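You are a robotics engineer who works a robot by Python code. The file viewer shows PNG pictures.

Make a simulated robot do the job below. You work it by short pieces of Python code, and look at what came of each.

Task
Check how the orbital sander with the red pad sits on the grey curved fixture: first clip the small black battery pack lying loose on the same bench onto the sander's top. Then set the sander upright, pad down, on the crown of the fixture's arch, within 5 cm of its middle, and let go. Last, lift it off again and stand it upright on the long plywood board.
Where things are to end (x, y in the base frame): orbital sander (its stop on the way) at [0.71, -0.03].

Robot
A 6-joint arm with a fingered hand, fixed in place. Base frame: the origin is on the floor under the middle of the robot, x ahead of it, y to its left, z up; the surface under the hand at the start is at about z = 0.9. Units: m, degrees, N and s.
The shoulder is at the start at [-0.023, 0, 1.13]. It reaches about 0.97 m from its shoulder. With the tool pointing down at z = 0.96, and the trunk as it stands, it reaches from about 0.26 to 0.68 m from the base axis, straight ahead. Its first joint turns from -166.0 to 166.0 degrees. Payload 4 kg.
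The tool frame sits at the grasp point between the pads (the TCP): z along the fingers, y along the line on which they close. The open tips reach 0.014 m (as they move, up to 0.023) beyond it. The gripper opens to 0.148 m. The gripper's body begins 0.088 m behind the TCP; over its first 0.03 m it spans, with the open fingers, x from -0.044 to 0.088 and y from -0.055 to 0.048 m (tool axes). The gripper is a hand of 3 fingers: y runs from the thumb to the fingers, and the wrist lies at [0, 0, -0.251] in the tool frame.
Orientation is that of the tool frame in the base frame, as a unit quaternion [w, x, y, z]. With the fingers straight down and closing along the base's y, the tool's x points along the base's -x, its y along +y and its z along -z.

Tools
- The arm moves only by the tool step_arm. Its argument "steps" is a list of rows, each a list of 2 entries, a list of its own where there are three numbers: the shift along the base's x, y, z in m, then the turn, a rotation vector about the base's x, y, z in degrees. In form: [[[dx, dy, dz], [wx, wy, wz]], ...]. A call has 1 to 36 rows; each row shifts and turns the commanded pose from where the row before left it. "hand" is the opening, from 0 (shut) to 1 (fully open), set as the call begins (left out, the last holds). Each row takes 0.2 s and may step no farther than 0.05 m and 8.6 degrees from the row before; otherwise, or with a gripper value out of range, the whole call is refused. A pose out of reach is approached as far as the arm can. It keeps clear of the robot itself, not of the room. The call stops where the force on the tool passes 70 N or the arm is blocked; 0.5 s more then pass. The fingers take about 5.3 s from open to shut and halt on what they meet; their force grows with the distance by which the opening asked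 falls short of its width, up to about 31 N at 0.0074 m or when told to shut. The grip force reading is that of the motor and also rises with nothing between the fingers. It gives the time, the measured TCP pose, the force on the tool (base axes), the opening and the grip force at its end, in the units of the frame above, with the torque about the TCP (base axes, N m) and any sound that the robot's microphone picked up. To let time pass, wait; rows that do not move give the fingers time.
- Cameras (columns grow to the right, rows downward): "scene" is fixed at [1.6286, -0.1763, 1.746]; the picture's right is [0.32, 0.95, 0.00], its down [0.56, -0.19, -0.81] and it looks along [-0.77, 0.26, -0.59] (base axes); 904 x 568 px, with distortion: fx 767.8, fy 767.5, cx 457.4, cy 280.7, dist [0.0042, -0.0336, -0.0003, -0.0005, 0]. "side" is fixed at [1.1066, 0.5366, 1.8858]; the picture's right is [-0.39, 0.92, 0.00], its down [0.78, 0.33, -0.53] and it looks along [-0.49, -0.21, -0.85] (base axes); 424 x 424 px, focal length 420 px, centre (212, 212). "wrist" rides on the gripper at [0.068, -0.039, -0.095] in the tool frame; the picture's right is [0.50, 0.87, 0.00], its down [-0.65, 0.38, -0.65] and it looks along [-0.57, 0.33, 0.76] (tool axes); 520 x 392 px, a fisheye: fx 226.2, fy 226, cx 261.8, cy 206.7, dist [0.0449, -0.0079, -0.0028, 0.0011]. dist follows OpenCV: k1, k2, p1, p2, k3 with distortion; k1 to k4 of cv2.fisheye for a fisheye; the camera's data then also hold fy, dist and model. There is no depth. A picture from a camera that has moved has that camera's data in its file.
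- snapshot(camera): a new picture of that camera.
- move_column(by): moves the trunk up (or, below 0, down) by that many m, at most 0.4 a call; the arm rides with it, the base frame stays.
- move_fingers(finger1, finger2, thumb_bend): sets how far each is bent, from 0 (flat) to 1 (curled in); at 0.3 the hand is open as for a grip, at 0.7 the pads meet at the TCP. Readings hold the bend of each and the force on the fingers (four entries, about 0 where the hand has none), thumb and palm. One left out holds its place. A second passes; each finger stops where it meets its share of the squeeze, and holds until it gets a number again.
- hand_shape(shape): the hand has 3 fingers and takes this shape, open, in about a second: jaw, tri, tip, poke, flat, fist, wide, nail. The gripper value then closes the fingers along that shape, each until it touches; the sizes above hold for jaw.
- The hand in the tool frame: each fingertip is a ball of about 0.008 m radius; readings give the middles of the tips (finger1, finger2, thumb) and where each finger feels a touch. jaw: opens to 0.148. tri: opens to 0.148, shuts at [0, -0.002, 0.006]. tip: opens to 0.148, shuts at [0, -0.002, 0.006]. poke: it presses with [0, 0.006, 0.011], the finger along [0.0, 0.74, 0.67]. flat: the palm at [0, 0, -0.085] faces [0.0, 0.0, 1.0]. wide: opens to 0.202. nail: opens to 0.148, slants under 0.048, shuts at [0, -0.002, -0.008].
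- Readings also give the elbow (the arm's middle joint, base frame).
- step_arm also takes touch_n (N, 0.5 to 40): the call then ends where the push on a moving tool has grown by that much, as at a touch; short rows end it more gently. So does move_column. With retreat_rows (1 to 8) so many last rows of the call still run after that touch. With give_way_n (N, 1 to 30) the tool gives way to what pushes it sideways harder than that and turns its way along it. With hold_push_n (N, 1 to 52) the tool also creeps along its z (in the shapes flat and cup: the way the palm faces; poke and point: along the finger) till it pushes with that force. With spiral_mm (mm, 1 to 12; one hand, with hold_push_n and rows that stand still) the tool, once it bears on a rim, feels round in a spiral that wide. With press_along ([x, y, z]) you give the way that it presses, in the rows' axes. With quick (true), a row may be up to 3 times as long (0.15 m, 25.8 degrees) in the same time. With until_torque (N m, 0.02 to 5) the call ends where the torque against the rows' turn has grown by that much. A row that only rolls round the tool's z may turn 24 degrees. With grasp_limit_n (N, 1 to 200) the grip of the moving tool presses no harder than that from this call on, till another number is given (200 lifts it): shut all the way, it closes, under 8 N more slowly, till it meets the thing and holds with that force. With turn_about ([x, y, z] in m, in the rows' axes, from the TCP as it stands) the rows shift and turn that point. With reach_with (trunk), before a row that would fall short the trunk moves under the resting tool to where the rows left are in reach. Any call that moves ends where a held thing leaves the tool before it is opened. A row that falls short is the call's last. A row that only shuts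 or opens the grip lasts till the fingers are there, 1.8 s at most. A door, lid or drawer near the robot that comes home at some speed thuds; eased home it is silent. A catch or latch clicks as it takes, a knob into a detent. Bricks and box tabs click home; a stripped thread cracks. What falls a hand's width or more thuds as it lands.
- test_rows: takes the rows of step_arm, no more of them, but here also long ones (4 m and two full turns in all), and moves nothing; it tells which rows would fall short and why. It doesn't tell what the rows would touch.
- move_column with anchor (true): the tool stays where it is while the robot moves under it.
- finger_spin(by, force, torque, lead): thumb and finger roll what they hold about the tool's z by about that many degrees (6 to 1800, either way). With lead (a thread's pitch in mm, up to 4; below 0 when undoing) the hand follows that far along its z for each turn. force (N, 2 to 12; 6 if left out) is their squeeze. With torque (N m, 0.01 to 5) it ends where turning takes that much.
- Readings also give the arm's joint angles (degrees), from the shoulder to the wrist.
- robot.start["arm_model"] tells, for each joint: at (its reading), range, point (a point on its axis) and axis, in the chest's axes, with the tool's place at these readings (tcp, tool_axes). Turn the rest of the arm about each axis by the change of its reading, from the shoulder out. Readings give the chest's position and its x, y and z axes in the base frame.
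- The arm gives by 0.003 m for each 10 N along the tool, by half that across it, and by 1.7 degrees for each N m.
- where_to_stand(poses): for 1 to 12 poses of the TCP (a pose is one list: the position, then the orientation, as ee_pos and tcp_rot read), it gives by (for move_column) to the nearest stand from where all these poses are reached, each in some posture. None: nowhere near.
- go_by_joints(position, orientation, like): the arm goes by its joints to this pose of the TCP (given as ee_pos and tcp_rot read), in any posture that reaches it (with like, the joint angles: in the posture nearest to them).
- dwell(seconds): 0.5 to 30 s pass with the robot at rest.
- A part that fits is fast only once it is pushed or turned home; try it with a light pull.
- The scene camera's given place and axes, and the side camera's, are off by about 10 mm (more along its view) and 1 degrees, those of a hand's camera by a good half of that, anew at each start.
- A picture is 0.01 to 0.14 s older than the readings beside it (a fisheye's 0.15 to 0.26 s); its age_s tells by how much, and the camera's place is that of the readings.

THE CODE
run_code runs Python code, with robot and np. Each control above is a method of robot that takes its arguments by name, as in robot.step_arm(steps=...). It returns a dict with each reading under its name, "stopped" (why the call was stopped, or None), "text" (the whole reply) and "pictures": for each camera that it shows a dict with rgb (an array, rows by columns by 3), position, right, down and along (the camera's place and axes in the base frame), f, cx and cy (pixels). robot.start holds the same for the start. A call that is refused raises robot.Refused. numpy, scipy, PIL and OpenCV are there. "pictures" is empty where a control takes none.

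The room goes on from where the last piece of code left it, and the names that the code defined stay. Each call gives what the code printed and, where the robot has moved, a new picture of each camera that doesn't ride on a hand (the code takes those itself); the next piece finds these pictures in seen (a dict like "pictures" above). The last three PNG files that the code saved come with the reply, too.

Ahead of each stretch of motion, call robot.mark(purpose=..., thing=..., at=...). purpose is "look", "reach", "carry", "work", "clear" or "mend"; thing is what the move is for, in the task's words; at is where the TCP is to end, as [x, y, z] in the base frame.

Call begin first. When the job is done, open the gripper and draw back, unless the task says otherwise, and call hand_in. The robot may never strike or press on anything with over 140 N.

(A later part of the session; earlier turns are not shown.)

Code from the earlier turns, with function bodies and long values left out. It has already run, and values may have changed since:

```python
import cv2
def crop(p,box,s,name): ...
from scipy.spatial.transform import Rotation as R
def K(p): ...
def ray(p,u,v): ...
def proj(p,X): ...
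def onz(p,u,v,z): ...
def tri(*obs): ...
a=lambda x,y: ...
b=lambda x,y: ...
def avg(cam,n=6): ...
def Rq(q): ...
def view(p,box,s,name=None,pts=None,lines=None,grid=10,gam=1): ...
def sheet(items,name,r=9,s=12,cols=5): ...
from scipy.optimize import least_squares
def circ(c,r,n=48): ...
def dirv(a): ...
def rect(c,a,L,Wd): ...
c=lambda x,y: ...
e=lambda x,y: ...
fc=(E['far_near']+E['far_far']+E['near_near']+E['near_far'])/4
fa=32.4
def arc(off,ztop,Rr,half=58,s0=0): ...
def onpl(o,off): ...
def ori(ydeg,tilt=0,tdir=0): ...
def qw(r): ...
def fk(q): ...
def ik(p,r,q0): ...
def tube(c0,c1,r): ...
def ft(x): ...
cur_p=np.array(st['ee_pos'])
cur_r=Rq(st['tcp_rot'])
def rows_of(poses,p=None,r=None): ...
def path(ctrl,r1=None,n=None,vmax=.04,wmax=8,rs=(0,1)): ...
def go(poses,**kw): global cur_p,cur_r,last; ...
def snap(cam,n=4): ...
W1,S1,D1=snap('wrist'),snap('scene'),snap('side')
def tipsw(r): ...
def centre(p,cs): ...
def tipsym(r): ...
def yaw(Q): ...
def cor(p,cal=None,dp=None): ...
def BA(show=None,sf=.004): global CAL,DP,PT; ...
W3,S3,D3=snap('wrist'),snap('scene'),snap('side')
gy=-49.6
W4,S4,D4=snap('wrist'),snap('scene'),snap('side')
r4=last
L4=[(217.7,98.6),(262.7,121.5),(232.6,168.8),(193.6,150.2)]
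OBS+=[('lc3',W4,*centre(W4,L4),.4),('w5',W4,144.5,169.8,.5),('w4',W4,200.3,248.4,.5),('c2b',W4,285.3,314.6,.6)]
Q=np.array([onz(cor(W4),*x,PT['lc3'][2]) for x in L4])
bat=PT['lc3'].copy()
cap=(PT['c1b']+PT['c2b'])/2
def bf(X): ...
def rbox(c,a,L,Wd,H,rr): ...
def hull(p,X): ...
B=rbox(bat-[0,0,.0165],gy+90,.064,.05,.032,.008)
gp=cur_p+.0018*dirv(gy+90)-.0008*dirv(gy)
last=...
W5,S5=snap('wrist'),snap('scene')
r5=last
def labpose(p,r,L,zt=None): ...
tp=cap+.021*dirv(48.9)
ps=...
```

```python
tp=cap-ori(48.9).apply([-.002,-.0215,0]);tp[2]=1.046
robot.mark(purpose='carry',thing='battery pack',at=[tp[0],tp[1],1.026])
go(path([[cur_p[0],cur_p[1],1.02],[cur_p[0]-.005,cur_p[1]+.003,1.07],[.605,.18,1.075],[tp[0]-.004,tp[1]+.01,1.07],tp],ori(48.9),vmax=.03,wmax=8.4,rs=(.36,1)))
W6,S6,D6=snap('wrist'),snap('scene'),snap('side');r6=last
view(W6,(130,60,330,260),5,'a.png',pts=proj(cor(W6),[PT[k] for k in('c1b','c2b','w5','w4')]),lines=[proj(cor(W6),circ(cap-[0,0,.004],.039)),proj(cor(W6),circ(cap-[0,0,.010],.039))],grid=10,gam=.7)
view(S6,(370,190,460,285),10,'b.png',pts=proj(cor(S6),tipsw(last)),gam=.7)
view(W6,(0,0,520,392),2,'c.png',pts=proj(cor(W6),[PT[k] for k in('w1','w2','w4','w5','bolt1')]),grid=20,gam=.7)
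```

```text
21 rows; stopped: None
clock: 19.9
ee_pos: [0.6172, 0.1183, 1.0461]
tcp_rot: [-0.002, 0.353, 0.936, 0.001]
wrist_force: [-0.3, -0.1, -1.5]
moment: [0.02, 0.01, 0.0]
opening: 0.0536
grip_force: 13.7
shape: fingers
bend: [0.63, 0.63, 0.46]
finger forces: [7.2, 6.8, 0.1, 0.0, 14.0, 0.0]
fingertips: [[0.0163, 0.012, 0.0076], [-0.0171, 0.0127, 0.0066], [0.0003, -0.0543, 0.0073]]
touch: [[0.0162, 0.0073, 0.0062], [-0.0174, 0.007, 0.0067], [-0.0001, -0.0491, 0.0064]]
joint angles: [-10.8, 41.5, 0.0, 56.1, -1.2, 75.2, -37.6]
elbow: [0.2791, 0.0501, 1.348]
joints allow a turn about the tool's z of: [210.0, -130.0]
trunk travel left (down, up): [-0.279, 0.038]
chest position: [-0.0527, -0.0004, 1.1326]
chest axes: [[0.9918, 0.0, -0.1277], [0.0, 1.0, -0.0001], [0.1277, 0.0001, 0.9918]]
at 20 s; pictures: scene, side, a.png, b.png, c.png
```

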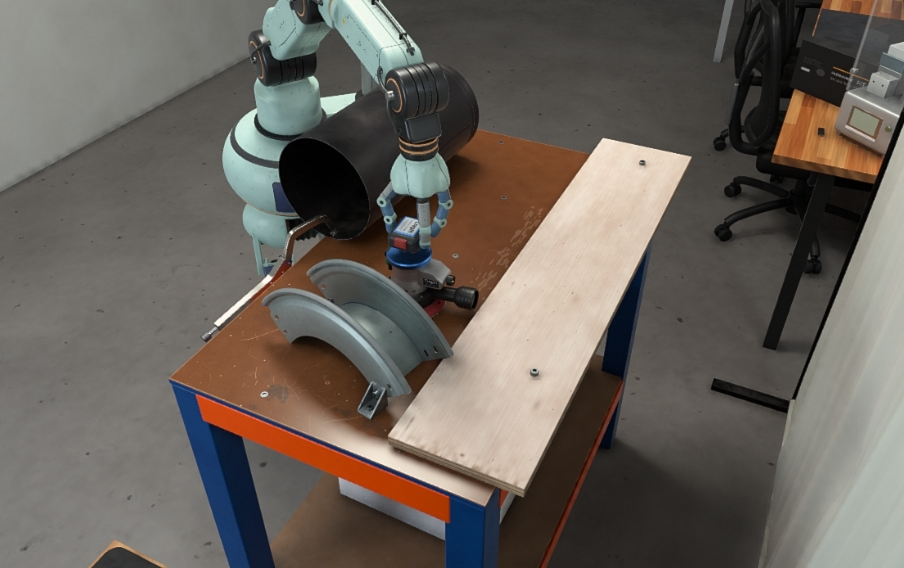

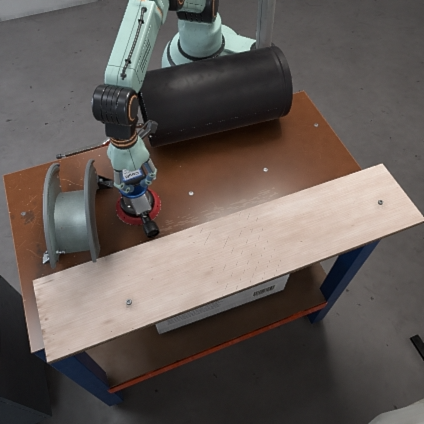

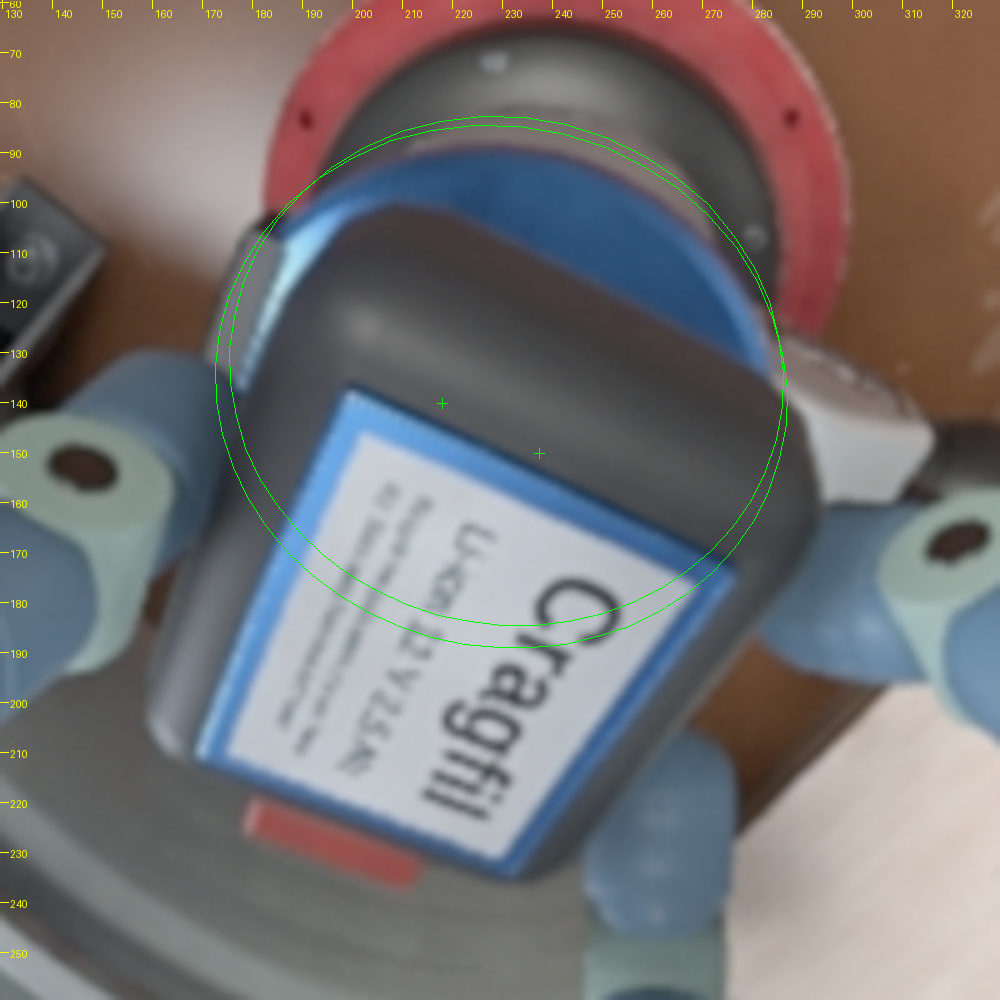

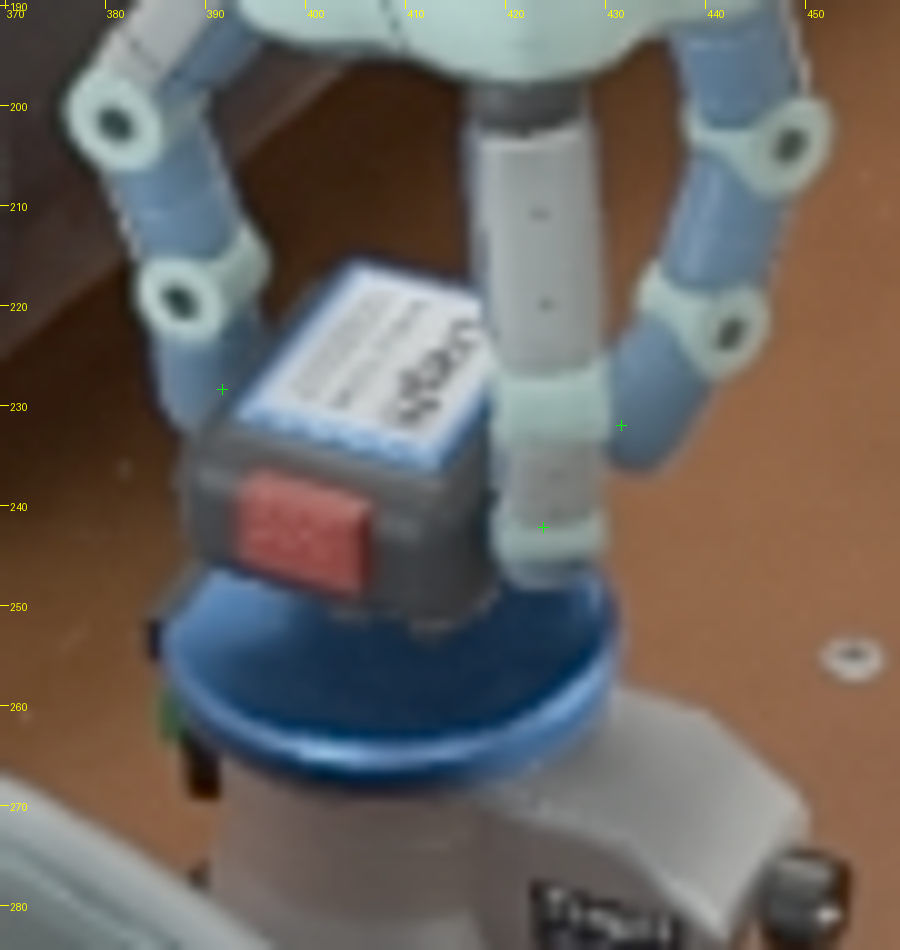

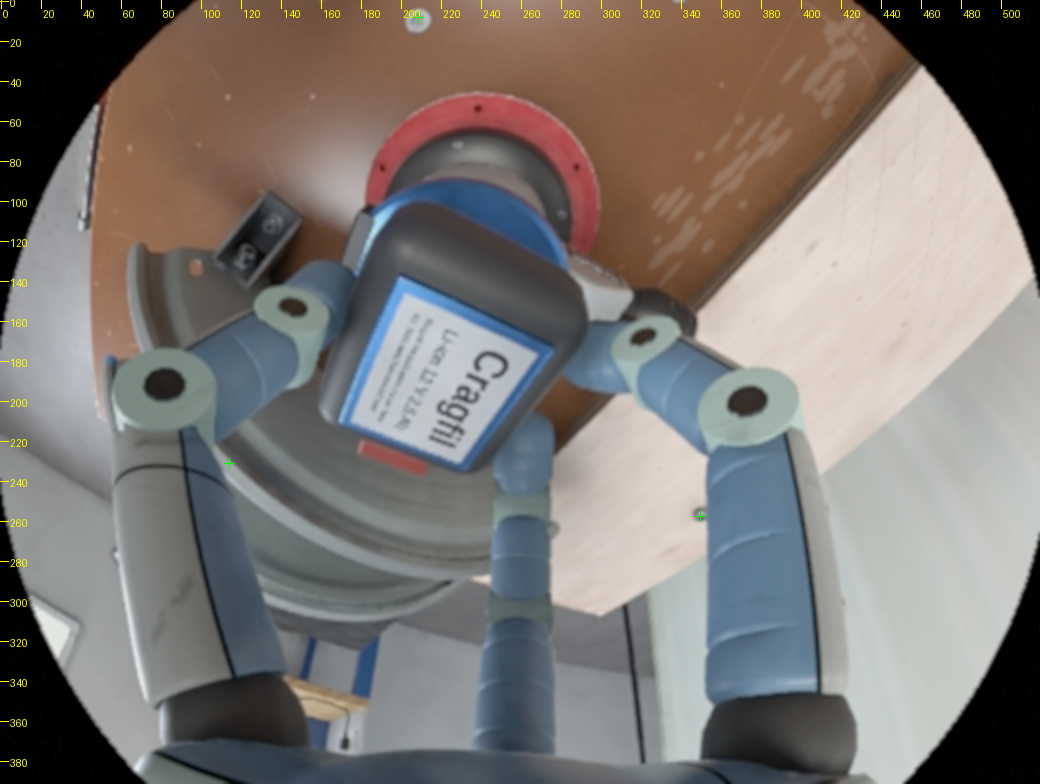

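```python
L6=[(201.7,146),(268.6,176),(227.6,231),(175,209.8)]
OBS+=[('w4',W6,207.8,9.8,.6),('bolt1',W6,349.3,256.8,1.0),('bc4',W6,299.5,308,1),
('lc6',W6,*centre(W6,L6),.4),('lc6',S6,(405.3+411.7)/2,(215.9+233.7)/2-.1,.5),
('h1b',W6,287.8,83.2,.4),('h1b',W4,247,201.7,.5),('h2b',W6,238.3,53.3,.6),('h2b',W4,229.5,237,.6),('h2b',W3,304.3,187.7,.5)]
BA(show=['lc6','c1b','c2b','h1b','h2b'])
cap=(PT['c1b']+PT['c2b'])/2;print('cap',cap)
print(labpose(W6,r6,L6));Q=np.array([onz(cor(W6),*x,PT['lc6'][2]) for x in L6]);print(yaw(Q))
ed=[(W6,[(192,99.5),(205,92),(228,88.3),(250,93),(268,105.5),(280,122)]),(S3,[(431.5,252),(409,238.6),(395,241.5),(424,242.5),(407,268.6),(392,264.3),(386.5,256)]),(D3,[(117.4,185),(147.6,183),(131.5,197.7),(137,171.8)]),(W4,[(330.5,307),(290,285),(315,289),(238,311)])]
def cyl(x): return np.r_[circ([x[0],x[1],.9995],x[2],100),circ([x[0],x[1],x[3]],x[2],100),circ([x[0],x[1],1.002],x[2]-.003,100)]
def fe(x): return np.array([cv2.pointPolygonTest(hull(cor(p),cyl(x)),q,True) for p,qs in ed for q in qs])
s=least_squares(fe,[.603,.1,.037,.992],diff_step=1e-4,x_scale=.001);print(s.x,s.fun.round(1))
view(W6,(160,30,320,190),6,'a.png',lines=[hull(cor(W6),cyl(s.x)),proj(cor(W6),circ([s.x[0],s.x[1],.901],.0625))],gam=.7)
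```

```text
cost 41.904660216750855
scene [ 0.0051 -0.0071 -0.0106] [-1.5297  0.5578  0.2187] [-0.0012 -0.0006 -0.0018]
side [-0.0042  0.0024 -0.0077] [-0.0886  0.3773 -0.5573] [-0.0016  0.0005 -0.0018]
wrist [0.0015 0.0009 0.0048] [-0.127  -0.0107 -0.2588] [-0.0041  0.0024 -0.001 ]
dp [-0.0006  0.0002  0.0005] [ 0.0382 -0.2377  0.0655]
dp [-0.0004 -0.0007  0.0005] [-0.0545  0.0407  0.0241]
dp [ 0.0001  0.0001 -0.0003] [ 0.0134 -0.0097  0.0956]
dp [ 0.      0.0005 -0.0006] [-0.0398  0.1322 -1.0154]
dp [ 0.001  -0.0001  0.    ] [0.0228 0.0333 0.0735]
c1b [0.5982 0.0951 1.0023] [0.0008 0.0008 0.0009] 
c2b [0.6077 0.1057 1.0025] [0.0008 0.0008 0.0009] 
h1b [0.5886 0.1521 0.908 ] [0.0007 0.0008 0.0013] 
h2b [0.5506 0.1115 0.9075] [0.0007 0.0009 0.0014] 
lc6 [0.6034 0.1014 1.055 ] [0.0009 0.0008 0.001 ] 
cap [0.6029 0.1004 1.0024]
(array([-0.0024, -0.0211, -0.0065]), array([1.4112, 0.3291, 0.5369]), np.float64(5.0841909666754255))
(np.float64(-42.0687576360077), np.float64(-40.879722143571634), np.float64(0.0406380527038948), np.float64(0.030699095036400587))
[0.6049 0.099  0.0384 0.9932] [-0.3 -0.1  0.4  0.3  0.6 -0.3 -0.2 -1.1 -1.3 -0.4  0.6  0.9  0.3 -0.2
 -0.4  0.5 -1.4 -0.2 -0.8 -0.   0.6]
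at 20 s; pictures: a.png
```

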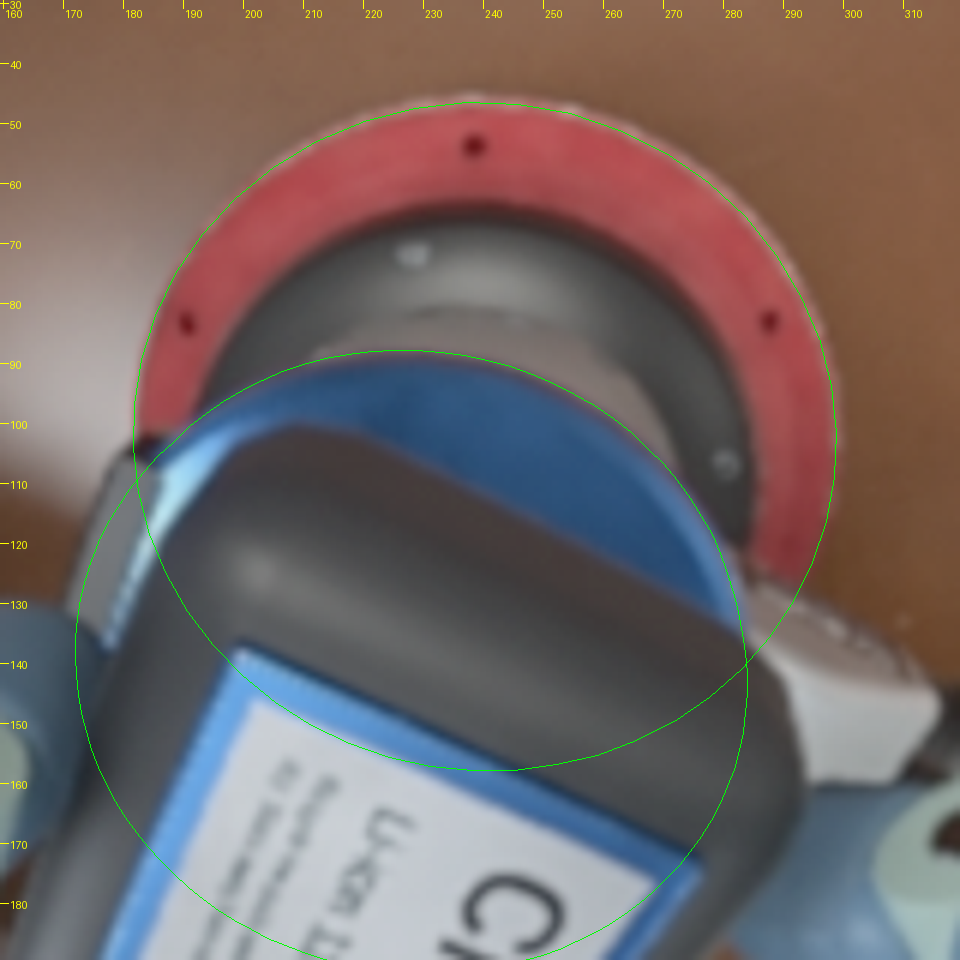

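```python
tp=cur_p+[.0002,-.0013,0];tp[2]=1.021
robot.mark(purpose='carry',thing='battery pack',at=[tp[0],tp[1],1.026])
ps=[(np.r_[tp[:2],z],cur_r) for z in(1.041,1.036,1.032,1.029,1.027,1.025,1.023,1.021)]
go(ps,touch_n=4)
W7,S7=snap('wrist'),snap('scene');r7=last
view(W7,(130,60,330,260),4,'a.png',grid=10,gam=.7)
view(S7,(370,200,460,295),9,'b.png',gam=.7)
```

```text
8 rows; stopped: stopped in row 8: the force on the tool changed by as much as was asked; the commanded pose now lies on the row's line, as far along as the tool got
clock: 22.0
ee_pos: [0.6164, 0.1159, 1.0266]
tcp_rot: [0.0, 0.354, 0.935, 0.003]
wrist_force: [1.0, -0.7, -0.5]
moment: [0.08, -0.13, 0.05]
opening: 0.0535
grip_force: 14.1
shape: fingers
bend: [0.63, 0.63, 0.46]
finger forces: [7.5, 7.2, 0.0, 0.0, 14.4, 0.1]
fingertips: [[0.0162, 0.0113, 0.0063], [-0.0171, 0.0127, 0.0066], [0.0005, -0.0553, 0.0072]]
touch: [[0.016, 0.0073, 0.0062], [-0.0161, 0.0054, 0.007], [0.0, -0.0504, 0.0073]]
joint angles: [-10.6, 42.1, 0.0, 58.2, -1.1, 72.3, -37.8]
elbow: [0.2812, 0.0504, 1.344]
joints allow a turn about the tool's z of: [210.0, -130.0]
trunk travel left (down, up): [-0.279, 0.038]
chest position: [-0.0527, -0.0005, 1.1325]
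chest axes: [[0.9918, 0.0, -0.1278], [0.0, 1.0, 0.0], [0.1278, 0.0, 0.9918]]
heard: snap
stopped in row 8: the force on the tool changed by as much as was asked; the commanded pose now lies on the row's line, as far along as the tool got
at 22 s; pictures: scene, side, a.png, b.png
```

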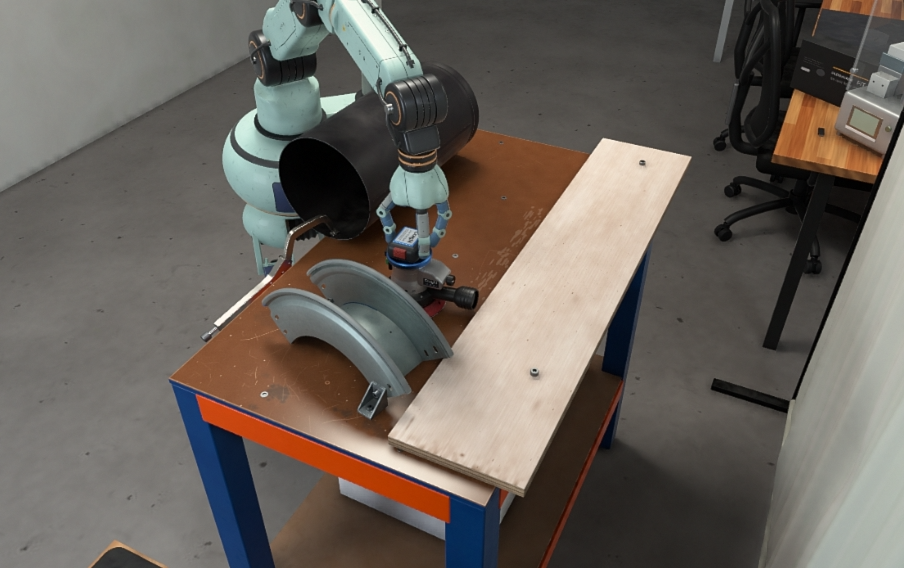

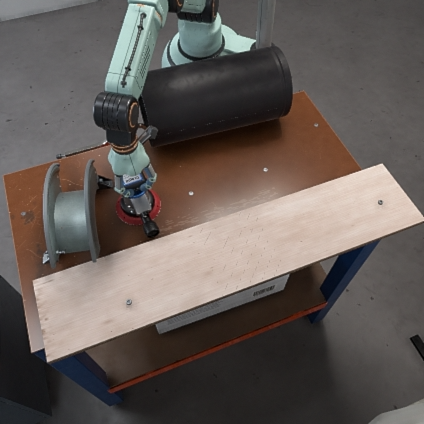

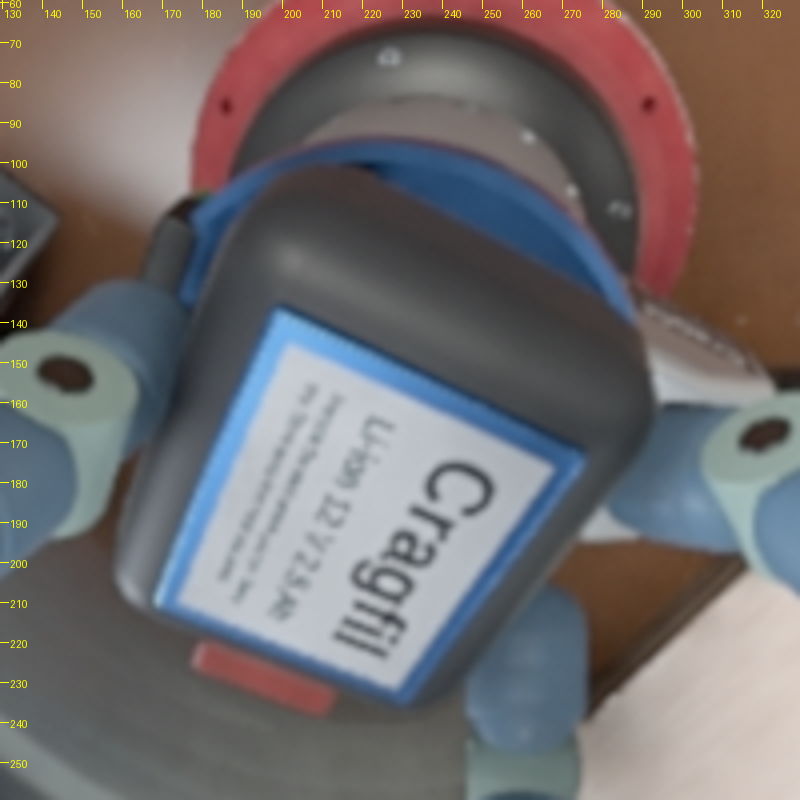

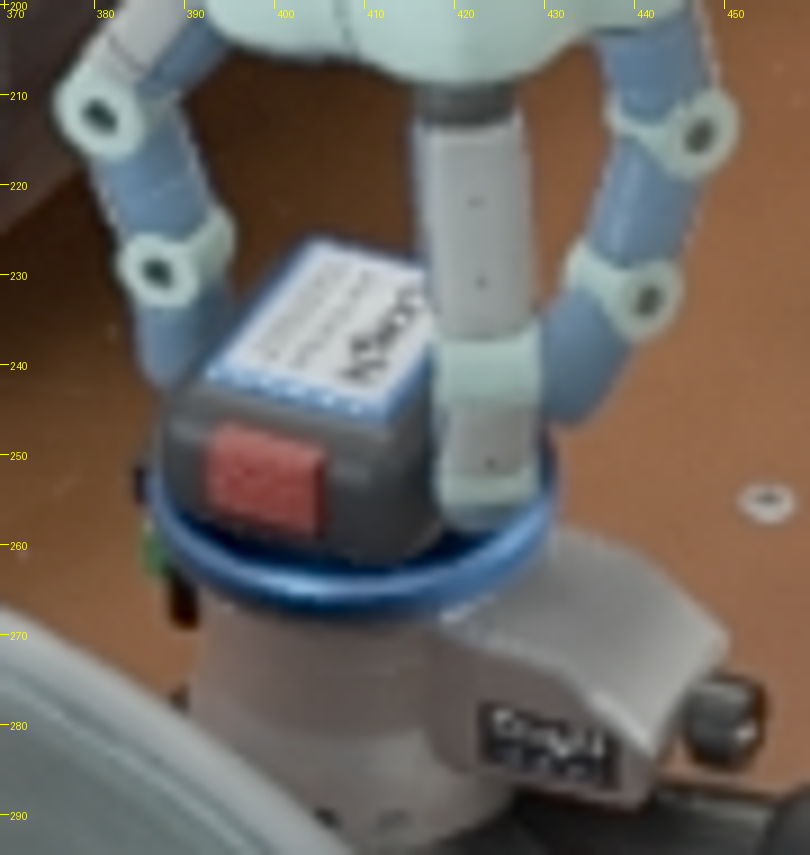

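```python
def go(poses,**kw):
    global cur_p,cur_r,last
    last=robot.step_arm(steps=rows_of(poses),**kw)
    if last['stopped'] and "row's line" in last['stopped']:
        Ps=np.array([cur_p]+[p for p,_ in poses]);t=np.linspace(0,len(poses),2000)
        B=np.array([np.interp(t,np.arange(len(Ps)),Ps[:,j]) for j in range(3)]).T;i=np.argmin(np.linalg.norm(B-last['ee_pos'],axis=1))
        cur_p,cur_r=B[i],poses[min(int(t[i]),len(poses)-1)][1]
    elif last['stopped'] or 'hold_push_n' in kw: cur_p,cur_r=np.array(last['ee_pos']),Rq(last['tcp_rot'])
    else: cur_p,cur_r=np.array(poses[-1][0],float),poses[-1][1]
    show(last);return last
def show(r): print('\n'.join(l for l in r['text'].split('\n') if not l.startswith(('chest','trunk','elbow','joints allow'))),'\n')
cur_p=np.r_[tp[:2],1.0266];cur_r=ori(48.9)
robot.mark(purpose='work',thing='battery pack',at=cur_p.tolist())
go([(cur_p-[0,0,z],cur_r) for z in(.002,.004,.0055)]);z0=cur_p.copy()
go([(z0+[0,0,z],cur_r) for z in(.003,.0055,.0065,.0075,.0075,.0075)])
S8=snap('scene');view(S8,(370,200,490,325),7,'b.png',gam=.7)
```

```text
clock: 22.6
ee_pos: [0.6174, 0.1164, 1.0249]
tcp_rot: [0.0, 0.354, 0.935, 0.003]
wrist_force: [-0.4, -0.2, 7.0]
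moment: [-0.04, 0.0, 0.03]
opening: 0.0535
grip_force: 14.3
shape: fingers
bend: [0.63, 0.63, 0.46]
finger forces: [7.6, 7.3, 0.0, 0.0, 14.6, 0.0]
fingertips: [[0.0162, 0.0113, 0.0063], [-0.0169, 0.0124, 0.0065], [0.0005, -0.0553, 0.0072]]
touch: [[0.0163, 0.0061, 0.0058], [-0.0166, 0.0067, 0.006], [0.0, -0.0505, 0.008]]
joint angles: [-10.6, 42.3, 0.0, 58.1, -1.2, 72.3, -37.7] 

clock: 24.0
ee_pos: [0.6178, 0.1168, 1.0272]
tcp_rot: [0.001, 0.349, 0.937, 0.002]
wrist_force: [-0.7, -0.2, -6.1]
mean force: [0.09, -0.91, -6.03]
moment: [0.17, -0.17, 0.01]
opening: 0.0535
grip_force: 13.6
shape: fingers
bend: [0.63, 0.63, 0.46]
finger forces: [7.0, 6.7, 0.0, 0.0, 14.0, 0.0]
fingertips: [[0.0162, 0.0113, 0.0063], [-0.017, 0.0122, 0.0076], [0.0005, -0.0553, 0.0072]]
touch: [[0.0159, 0.0072, 0.0067], [-0.0172, 0.0065, 0.0072], [0.0001, -0.0494, 0.0072]]
joint angles: [-10.7, 42.0, 0.0, 58.3, -1.3, 72.3, -38.1]
at 24 s; pictures: scene, side, b.png
```

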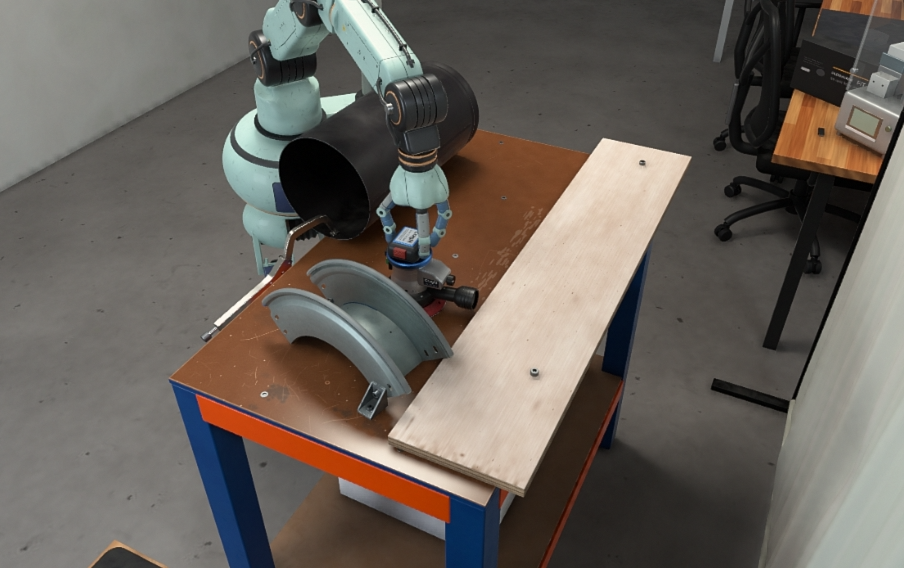

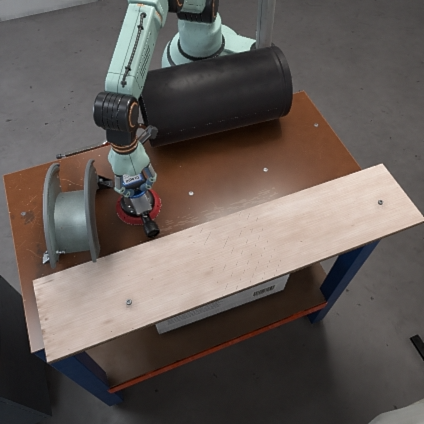

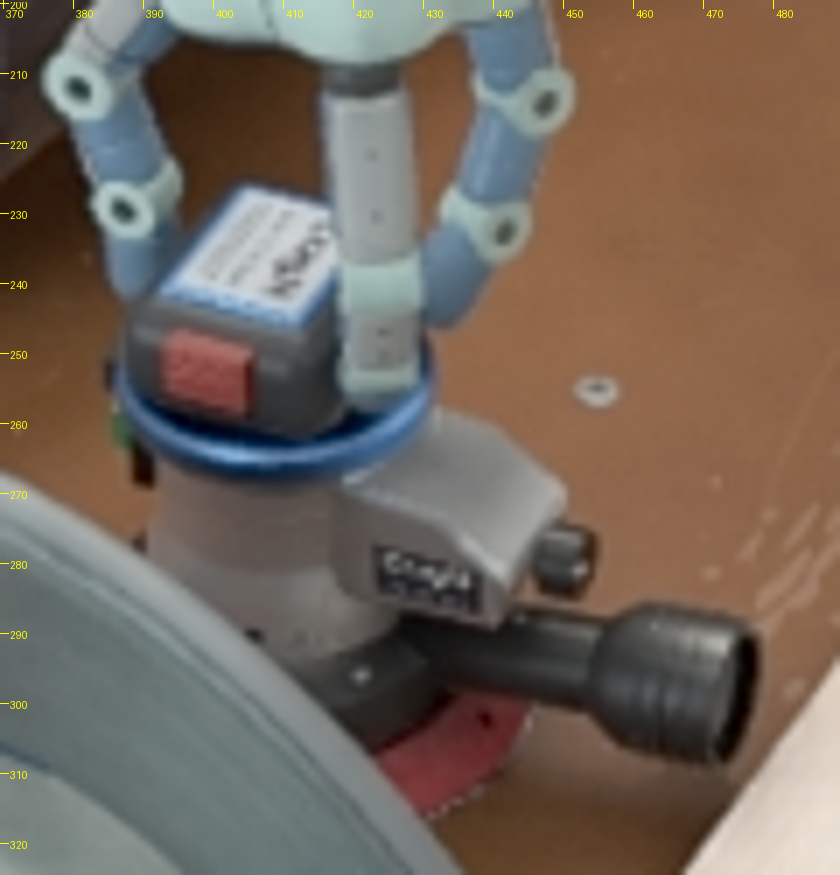

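```python
sc=np.array([.6038,.0998,0]);sa=49.0
prof=[(.899,.0625),(.908,.060),(.909,.048),(.928,.048),(.936,.041),(.937,.039),(.955,.0325),(.975,.032),(.990,.0345),(.991,.0378),(.9995,.0378),(1.002,.035)]
def revolve(c): return [circ([c[0],c[1],z],r) for z,r in prof]
def sf_(X): X=np.atleast_2d(X); return np.c_[(X-sc)@dirv(sa),(X-sc)@dirv(sa+90),X[:,2]]
def onside(p,u,v,off):
    o,d=ray(cor(p),u,v);n=dirv(sa+90);return sf_(o+d*((sc+off*n-o)@n)/(d@n))[0]
print('handle near side',[onside(S3,*q,-.019).round(4) for q in[(417,269),(431,274),(441,283),(440,289),(418,284)]])
print('handle far side',[onside(S3,*q,.019).round(4) for q in[(431,258.5),(440,260.5),(450,270.5)]])
print('switch',[onside(S3,*q,-.014).round(4) for q in[(384,251.5),(384.5,255.5),(388.5,269),(385.5,258.5),(386,263)]])
view(S3,(375,230,460,320),11,'a.png',lines=[proj(cor(S3),m) for m in revolve(sc)],gam=.6)
view(W1,(300,175,400,325),7,'b.png',lines=[proj(cor(W1),m) for m in revolve(sc+[-.0003,.0007,0])],gam=.6)
view(S3,(375,230,430,290),16,'c.png',gam=.55)
```

```text
handle near side [array([ 0.023 , -0.019 ,  0.9836]), array([ 0.0487, -0.019 ,  0.9803]), array([ 0.0667, -0.019 ,  0.9665]), array([ 0.0647, -0.019 ,  0.953 ]), array([ 0.0238, -0.019 ,  0.9518])]
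handle far side [array([0.0322, 0.019 , 0.9825]), array([0.049 , 0.019 , 0.9828]), array([0.0675, 0.019 , 0.9666])]
switch [array([-0.0403, -0.014 ,  0.9996]), array([-0.0399, -0.014 ,  0.9913]), array([-0.0339, -0.014 ,  0.9642]), array([-0.0383, -0.014 ,  0.9854]), array([-0.038 , -0.014 ,  0.9759])]
at 24 s; pictures: a.png, b.png, c.png
```

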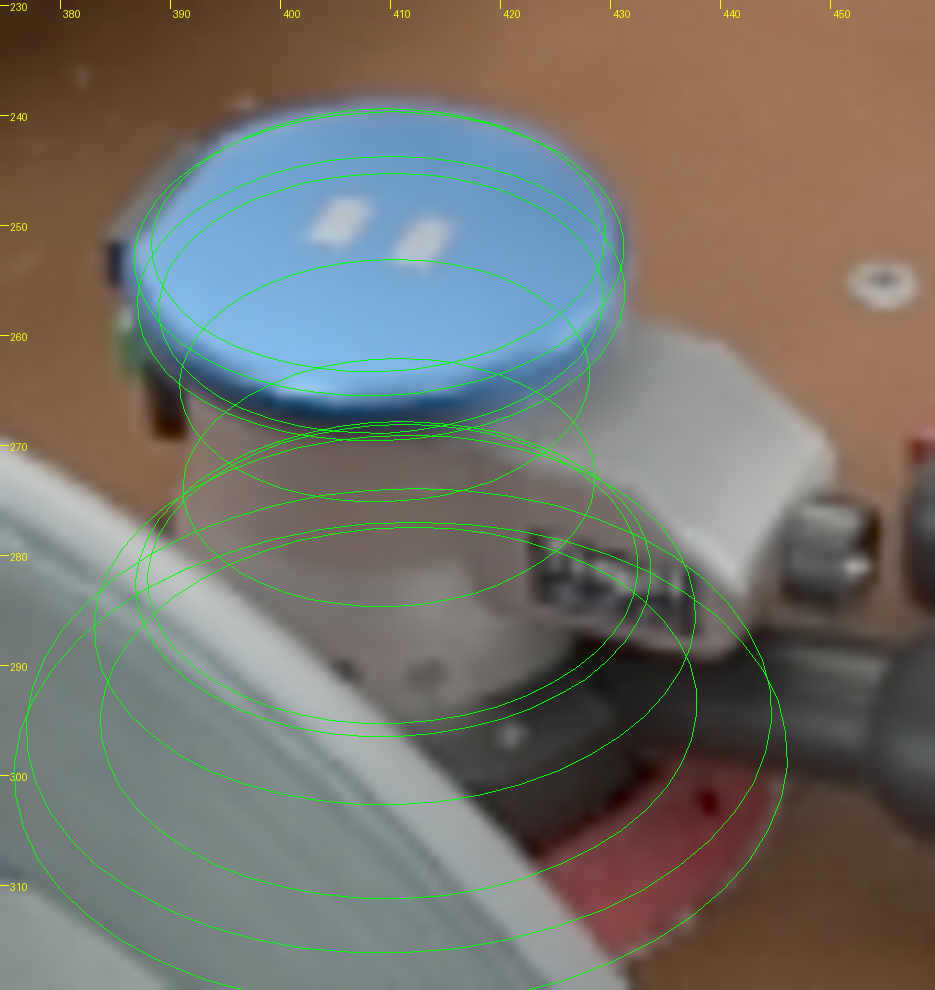

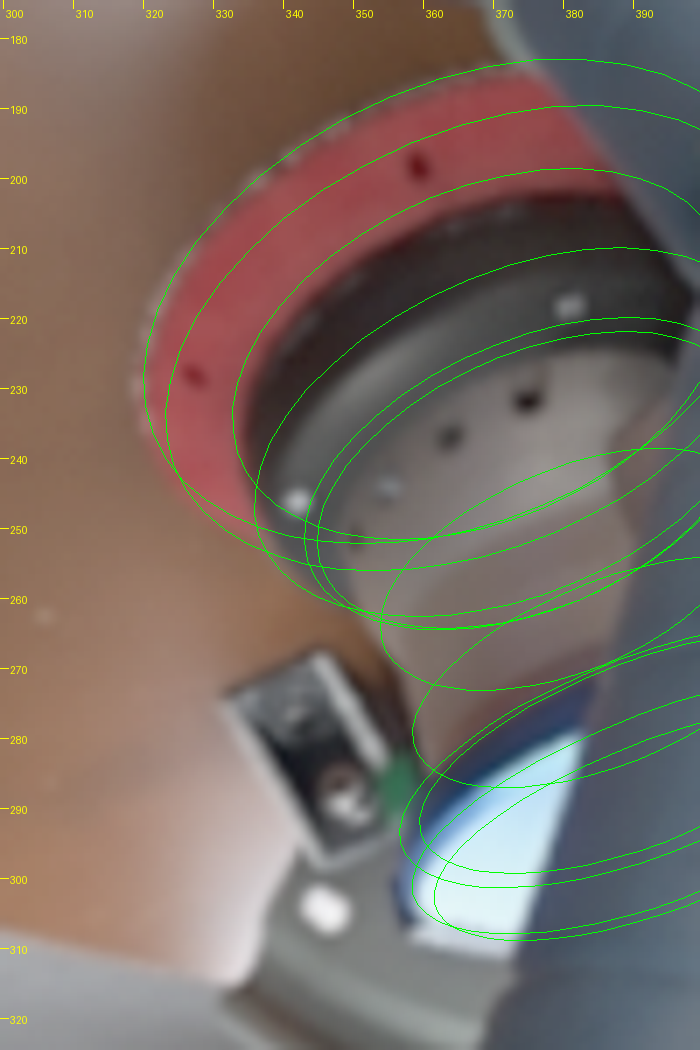

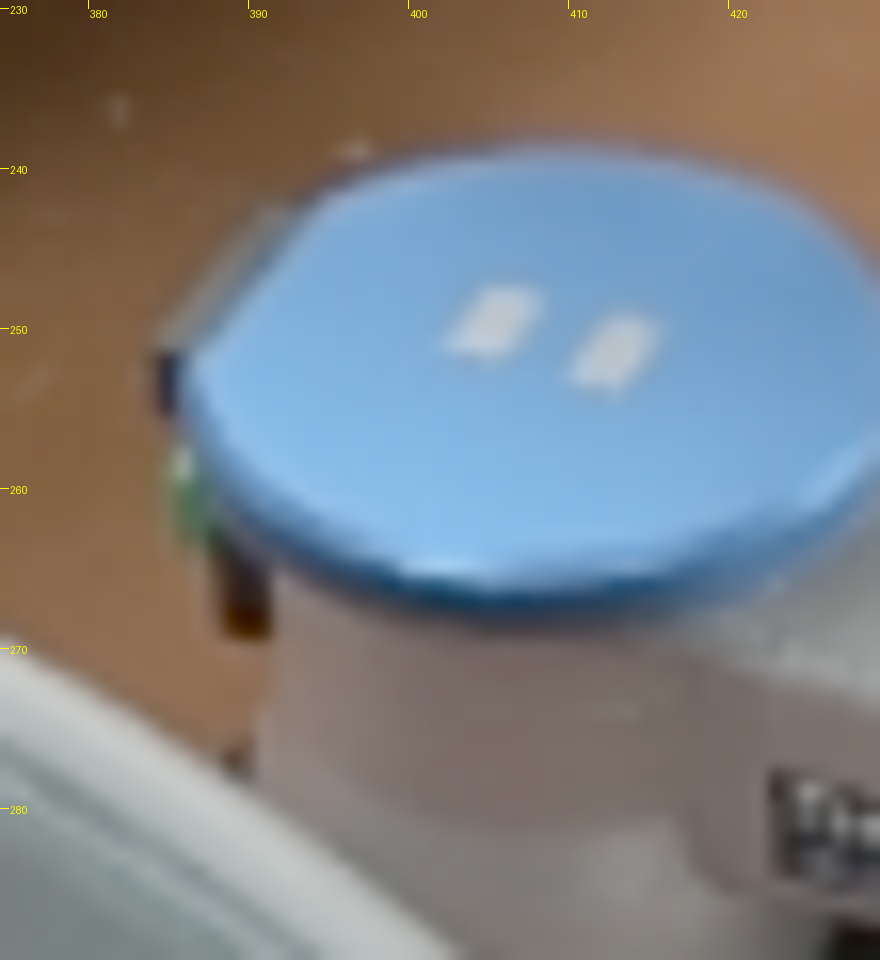

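```python
prof=np.array([(0,.899),(.0625,.899),(.060,.908),(.047,.909),(.047,.928),(.040,.936),(.036,.937),(.030,.957),(.030,.982),(.034,.990),(.038,.991),(.038,.9995),(.035,1.002),(0,1.002)])
def sd_all(X):
    Y=sf_(X);q=np.c_[np.hypot(Y[:,0],Y[:,1]),Y[:,2]]
    d=np.min([np.linalg.norm(q-(a_+np.clip((q-a_)@(b_-a_)/((b_-a_)@(b_-a_)),0,1)[:,None]*(b_-a_)),axis=1) for a_,b_ in zip(prof[:-1],prof[1:])],0)
    ins=(q[:,1]<1.002)&(q[:,0]<np.interp(q[:,1],prof[1:-1,1],prof[1:-1,0]));d=np.where(ins,-d,d)
    def box(c,h,r=0):
        e=np.abs(Y-c)-(np.array(h)-r);return np.linalg.norm(np.maximum(e,0),axis=1)+np.minimum(e.max(1),0)-r
    f=X-fc;al=f@dirv(fa);la=f@dirv(fa+90)
    fx=np.hypot(np.maximum(np.hypot(al,X[:,2]-.849)-.194,0),np.maximum(np.abs(la)-.06,0))
    return dict(body=d,handle=box([.045,0,.967],[.022,.019,.016]),switch=box([-.037,0,.98],[.009,.014,.021]),bat=np.minimum(box([0,0,1.0185],[.0262,.032,.016],.006),box([0,-.033,1.02],[.011,.004,.008])),fix=fx)
bs=[.2,.3,.46,.54,.63];JT=np.array([[.066,-.048,.092,-.022,.1,-.002],[.068,-.047,.080,-.016,.082,.006],[.0649,-.0464,.0627,-.0131,.052,.006],[.0588,-.0426,.0515,-.0102,.0377,.006],[.052,-.039,.039,-.008,.021,.006]])
def finger(i,b):
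    j=np.array([np.interp(b,bs,JT[:,k]) for k in range(6)]).reshape(3,2);j=np.r_[[[.034,-.088]],j]
    pts=np.concatenate([np.linspace(j[k],j[k+1],8,endpoint=False) for k in range(3)]+[j[3:]]);rad=np.full(25,.008);rad[8]=.0105;rad[16]=.0095
    u=np.array([[.866,.5],[-.866,.5],[0,-1]])[i];return np.c_[pts[:,:1]*u,pts[:,1]],rad
def gpose(t,zc,s,d,dy=0,side=-1):
    r=ori(sa+dy+90*side,t,sa+dy);return sc+[0,0,zc]+s*dirv(sa+dy)+r.apply([0,d,-.006]),r
def trial(*a_):
    p,r=gpose(*a_);print(a_)
    for i in range(3):
        for b_ in np.arange(.25,.63,.003):
            F,rad=finger(i,b_);X=p+r.apply(F);sd={k:v-rad for k,v in sd_all(X).items()};m=min((k for k in sd if k!='fix'),key=lambda k:sd[k].min())
            if sd[m].min()<=0:break
        print('  ',i,'b %.3f'%b_,m,'at',sd[m].argmin(),'tip',sf_(X[-1])[0].round(3),'tipgap %.1f'%(1e3*sd['body'][-1]),'links %.1f'%(1e3*sd['body'][:19].min()),{k:round(1e3*float(v.min()),1) for k,v in sd.items() if k!='body'})
for zc in(.965,.97,.975):
    for d in(.016,.02,.024): trial(26,zc,0,d)
trial(26,.97,0,.02,-10);trial(26,.97,0,.02,10);trial(26,.97,0,.02,0,1)
```

```text
(26, 0.965, 0, 0.016)
   0 b 0.574 body at 20 tip [ 0.024 -0.032  0.977] tipgap 2.0 links 1.0 {'handle': 4.7, 'switch': 47.3, 'bat': 1.8, 'fix': 51.6}
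   1 b 0.580 body at 24 tip [-0.024 -0.031  0.954] tipgap -0.3 links 14.5 {'handle': 40.1, 'switch': 10.5, 'bat': 33.3, 'fix': 27.0}
   2 b 0.451 body at 24 tip [-0.     0.038  0.965] tipgap -0.3 links 3.6 {'handle': 21.6, 'switch': 26.1, 'bat': 0.3, 'fix': 96.6}
(26, 0.965, 0, 0.02)
   0 b 0.610 body at 24 tip [ 0.019 -0.032  0.974] tipgap -0.4 links 0.1 {'handle': 5.9, 'switch': 42.7, 'bat': 2.6, 'fix': 48.7}
   1 b 0.604 body at 24 tip [-0.02  -0.033  0.955] tipgap -0.3 links 14.4 {'handle': 37.3, 'switch': 12.8, 'bat': 33.4, 'fix': 24.5}
   2 b 0.250 bat at 5 tip [-0.002  0.071  0.969] tipgap 31.9 links 9.4 {'handle': 48.7, 'switch': 24.6, 'bat': -0.9, 'fix': 92.8}
(26, 0.965, 0, 0.024)
   0 b 0.628 body at 24 tip [ 0.017 -0.035  0.973] tipgap 0.5 links 1.7 {'handle': 8.9, 'switch': 41.2, 'bat': 4.7, 'fix': 45.3}
   1 b 0.628 body at 24 tip [-0.017 -0.035  0.957] tipgap 0.1 links 14.1 {'handle': 34.6, 'switch': 15.6, 'bat': 33.8, 'fix': 22.1}
   2 b 0.250 bat at 5 tip [-0.002  0.067  0.969] tipgap 28.7 links 7.0 {'handle': 45.5, 'switch': 21.2, 'bat': -3.1, 'fix': 88.9}
(26, 0.97, 0, 0.016)
   0 b 0.553 body at 22 tip [ 0.027 -0.034  0.983] tipgap 1.3 links 3.6 {'handle': 6.6, 'switch': 50.8, 'bat': 3.9, 'fix': 51.1}
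   1 b 0.589 body at 24 tip [-0.022 -0.03   0.959] tipgap -0.4 links 13.6 {'handle': 38.7, 'switch': 9.3, 'bat': 32.3, 'fix': 27.5}
   2 b 0.451 body at 24 tip [-0.     0.038  0.97 ] tipgap -0.3 links 1.5 {'handle': 21.6, 'switch': 28.4, 'bat': 1.2, 'fix': 97.5}
(26, 0.97, 0, 0.02)
   0 b 0.583 body at 21 tip [ 0.023 -0.035  0.981] tipgap 2.4 links 3.1 {'handle': 7.9, 'switch': 47.2, 'bat': 4.8, 'fix': 48.0}
   1 b 0.610 body at 24 tip [-0.019 -0.032  0.961] tipgap -0.4 links 13.5 {'handle': 36.3, 'switch': 12.3, 'bat': 31.7, 'fix': 24.9}
   2 b 0.250 bat at 5 tip [-0.002  0.071  0.974] tipgap 29.3 links 13.1 {'handle': 49.3, 'switch': 26.9, 'bat': -0.5, 'fix': 93.6}
(26, 0.97, 0, 0.024)
   0 b 0.616 body at 21 tip [ 0.018 -0.036  0.979] tipgap 2.2 links 2.5 {'handle': 9.4, 'switch': 43.2, 'bat': 6.2, 'fix': 45.0}
   1 b 0.628 body at 24 tip [-0.017 -0.035  0.962] tipgap 0.5 links 14.1 {'handle': 34.6, 'switch': 15.5, 'bat': 31.6, 'fix': 22.1}
   2 b 0.250 bat at 5 tip [-0.002  0.067  0.974] tipgap 25.8 links 9.9 {'handle': 46.0, 'switch': 23.5, 'bat': -2.6, 'fix': 89.8}
(26, 0.975, 0, 0.016)
   0 b 0.541 body at 24 tip [ 0.029 -0.035  0.989] tipgap -0.4 links 5.9 {'handle': 8.9, 'switch': 52.8, 'bat': 4.6, 'fix': 50.8}
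   1 b 0.589 body at 24 tip [-0.022 -0.03   0.964] tipgap -0.4 links 13.6 {'handle': 38.7, 'switch': 9.3, 'bat': 28.9, 'fix': 27.5}
   2 b 0.451 body at 24 tip [-0.     0.038  0.975] tipgap -0.3 links 0.2 {'handle': 21.6, 'switch': 28.7, 'bat': 2.8, 'fix': 98.5}
(26, 0.975, 0, 0.02)
   0 b 0.562 body at 24 tip [ 0.026 -0.037  0.988] tipgap -0.1 links 6.1 {'handle': 10.4, 'switch': 50.8, 'bat': 5.6, 'fix': 47.5}
   1 b 0.610 body at 24 tip [-0.019 -0.032  0.966] tipgap -0.4 links 13.5 {'handle': 36.3, 'switch': 12.3, 'bat': 28.0, 'fix': 24.9}
   2 b 0.421 body at 18 tip [0.    0.039 0.975] tipgap 1.3 links -0.1 {'handle': 22.7, 'switch': 27.1, 'bat': 0.2, 'fix': 94.7}
(26, 0.975, 0, 0.024)
   0 b 0.592 body at 23 tip [ 0.022 -0.038  0.986] tipgap -0.1 links 5.4 {'handle': 11.2, 'switch': 47.3, 'bat': 6.3, 'fix': 44.4}
   1 b 0.628 body at 24 tip [-0.017 -0.035  0.967] tipgap 0.5 links 14.1 {'handle': 34.6, 'switch': 15.5, 'bat': 27.4, 'fix': 22.1}
   2 b 0.250 bat at 6 tip [-0.002  0.067  0.979] tipgap 23.6 links 12.3 {'handle': 46.0, 'switch': 26.2, 'bat': -1.8, 'fix': 90.9}
(26, 0.97, 0, 0.02, -10)
   0 b 0.583 body at 21 tip [ 0.017 -0.038  0.981] tipgap 2.4 links 3.1 {'handle': 12.3, 'switch': 42.9, 'bat': 4.7, 'fix': 42.5}
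   1 b 0.610 body at 24 tip [-0.025 -0.029  0.961] tipgap -0.4 links 13.5 {'handle': 40.5, 'switch': 6.9, 'bat': 33.2, 'fix': 33.8}
   2 b 0.250 bat at 4 tip [0.011 0.07  0.974] tipgap 29.3 links 13.1 {'handle': 44.2, 'switch': 31.7, 'bat': -0.1, 'fix': 101.0}
(26, 0.97, 0, 0.02, 10)
   0 b 0.583 body at 21 tip [ 0.029 -0.03   0.981] tipgap 2.4 links 3.1 {'handle': 3.3, 'switch': 51.1, 'bat': 4.1, 'fix': 53.9}
   1 b 0.610 body at 24 tip [-0.013 -0.035  0.961] tipgap -0.4 links 13.5 {'handle': 31.8, 'switch': 17.8, 'bat': 30.8, 'fix': 17.9}
   2 b 0.430 body at 24 tip [-0.007  0.037  0.97 ] tipgap -0.4 links -0.1 {'handle': 26.6, 'switch': 20.5, 'bat': 0.9, 'fix': 86.2}
(26, 0.97, 0, 0.02, 0, 1)
   0 b 0.610 body at 24 tip [-0.019  0.032  0.961] tipgap -0.4 links 13.5 {'handle': 36.3, 'switch': 12.3, 'bat': 31.7, 'fix': 107.8}
   1 b 0.583 body at 21 tip [0.023 0.035 0.981] tipgap 2.4 links 3.1 {'handle': 7.9, 'switch': 47.2, 'bat': 4.8, 'fix': 124.2}
   2 b 0.250 bat at 5 tip [-0.002 -0.071  0.974] tipgap 29.3 links 13.1 {'handle': 49.3, 'switch': 26.9, 'bat': -0.5, 'fix': 21.3}
at 24 s; pictures: none, as the robot has not moved
```

```python
from scipy.optimize import minimize
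def sdm(X): return np.min([v for k,v in sd_all(X).items() if k!='fix'],0)
def need(a_,Ft=22,Wt=8,com=.008):
    p,r=gpose(*a_);C=[];N=[]
    for i in range(3):
        for b_ in np.arange(.3,.63,.002):
            F,rad=finger(i,b_);X=p+r.apply(F);d=sdm(X)-rad
            if d.min()<=0:break
        x=X[d.argmin()];g=sdm(x+np.eye(3)*1e-4)-sdm(x-np.eye(3)*1e-4);g/=np.linalg.norm(g);C.append(x-.008*g);N.append(-g)
    C=np.array(C)-(sc+com*dirv(sa)+[0,0,.96]);N=np.array(N)
    def eq(x): f=x[:9].reshape(3,3);return np.r_[f.sum(0)-[0,0,Wt],30*np.cross(C,f).sum(0),f[2]@N[2]-Ft]
    def iq(x): f=x[:9].reshape(3,3);n=(f*N).sum(1);return x[9]*n-np.linalg.norm(f-n[:,None]*N,axis=1)
    s=minimize(lambda x:x[9]*20,np.r_[(15*N+[0,0,2]).ravel(),.6],constraints=[dict(type='eq',fun=eq),dict(type='ineq',fun=iq)],method='SLSQP');return round(s.x[9],2)
for zc in(.963,.966,.969,.972,.975,.98):
    print(zc,[need((25,zc,s_,d)) for d in(.013,.016) for s_ in(-.003,0,.003)])
trial(25,.968,0,.014);trial(25,.968,-.002,.015)
def clear(poses,bends):
    out=[]
    for p,r in poses:
        row=[]
        for i in range(3):
            F,rad=finger(i,bends[i]);sd=sd_all(p+r.apply(F));row.append(min((v-rad).min() for v in sd.values()))
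        out.append(row)
    return (1e3*np.array(out)).round(1)
p,r=gpose(25,.968,-.001,.014)
for ang in(0,12,25):
    for bends in((.5,.52,.36),(.47,.5,.34)):
        print(ang,bends,clear([(p+k*(np.array([0,0,np.cos(np.radians(ang))])-np.sin(np.radians(ang))*dirv(sa)),r) for k in np.linspace(0.01,.1,30)],bends).min(0))
```

```text
0.963 [np.float64(0.71), np.float64(0.66), np.float64(1.2), np.float64(0.74), np.float64(0.99), np.float64(1.02)]
0.966 [np.float64(0.81), np.float64(0.79), np.float64(0.19), np.float64(0.75), np.float64(0.27), np.float64(0.32)]
0.969 [np.float64(0.43), np.float64(0.79), np.float64(0.77), np.float64(0.4), np.float64(0.38), np.float64(0.19)]
0.972 [np.float64(0.43), np.float64(0.41), np.float64(0.39), np.float64(0.38), np.float64(0.37), np.float64(0.38)]
0.975 [np.float64(0.4), np.float64(0.4), np.float64(0.39), np.float64(0.37), np.float64(0.36), np.float64(0.81)]
0.98 [np.float64(0.63), np.float64(0.65), np.float64(0.66), np.float64(0.58), np.float64(0.6), np.float64(0.64)]
(25, 0.968, 0, 0.014)
   0 b 0.553 body at 21 tip [ 0.028 -0.032  0.981] tipgap 2.9 links 2.4 {'handle': 4.6, 'switch': 50.4, 'bat': 1.6, 'fix': 53.4}
   1 b 0.577 body at 24 tip [-0.024 -0.029  0.957] tipgap -0.3 links 14.0 {'handle': 40.3, 'switch': 8.0, 'bat': 32.2, 'fix': 28.8}
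   2 b 0.460 body at 24 tip [0.    0.038 0.968] tipgap -0.0 links 3.2 {'handle': 21.8, 'switch': 28.9, 'bat': 1.4, 'fix': 99.5}
(25, 0.968, -0.002, 0.015)
   0 b 0.547 body at 21 tip [ 0.027 -0.033  0.981] tipgap 2.7 links 2.7 {'handle': 6.2, 'switch': 49.8, 'bat': 2.5, 'fix': 51.7}
   1 b 0.589 body at 24 tip [-0.024 -0.029  0.958] tipgap -0.0 links 14.4 {'handle': 40.6, 'switch': 7.8, 'bat': 33.7, 'fix': 28.0}
   2 b 0.457 body at 24 tip [-0.002  0.038  0.968] tipgap -0.4 links 2.9 {'handle': 23.1, 'switch': 27.1, 'bat': 2.3, 'fix': 98.1}
0 (0.5, 0.52, 0.36) [3.5 1.8 6.8]
0 (0.47, 0.5, 0.34) [8.4 5.1 7. ]
12 (0.5, 0.52, 0.36) [-2.6  7.9  7.7]
12 (0.47, 0.5, 0.34) [ 2.  11.3  7.9]
25 (0.5, 0.52, 0.36) [-5.2 12.6  8.6]
25 (0.47, 0.5, 0.34) [-0.9 14.4  8.8]
at 24 s; pictures: none, as the robot has not moved
```

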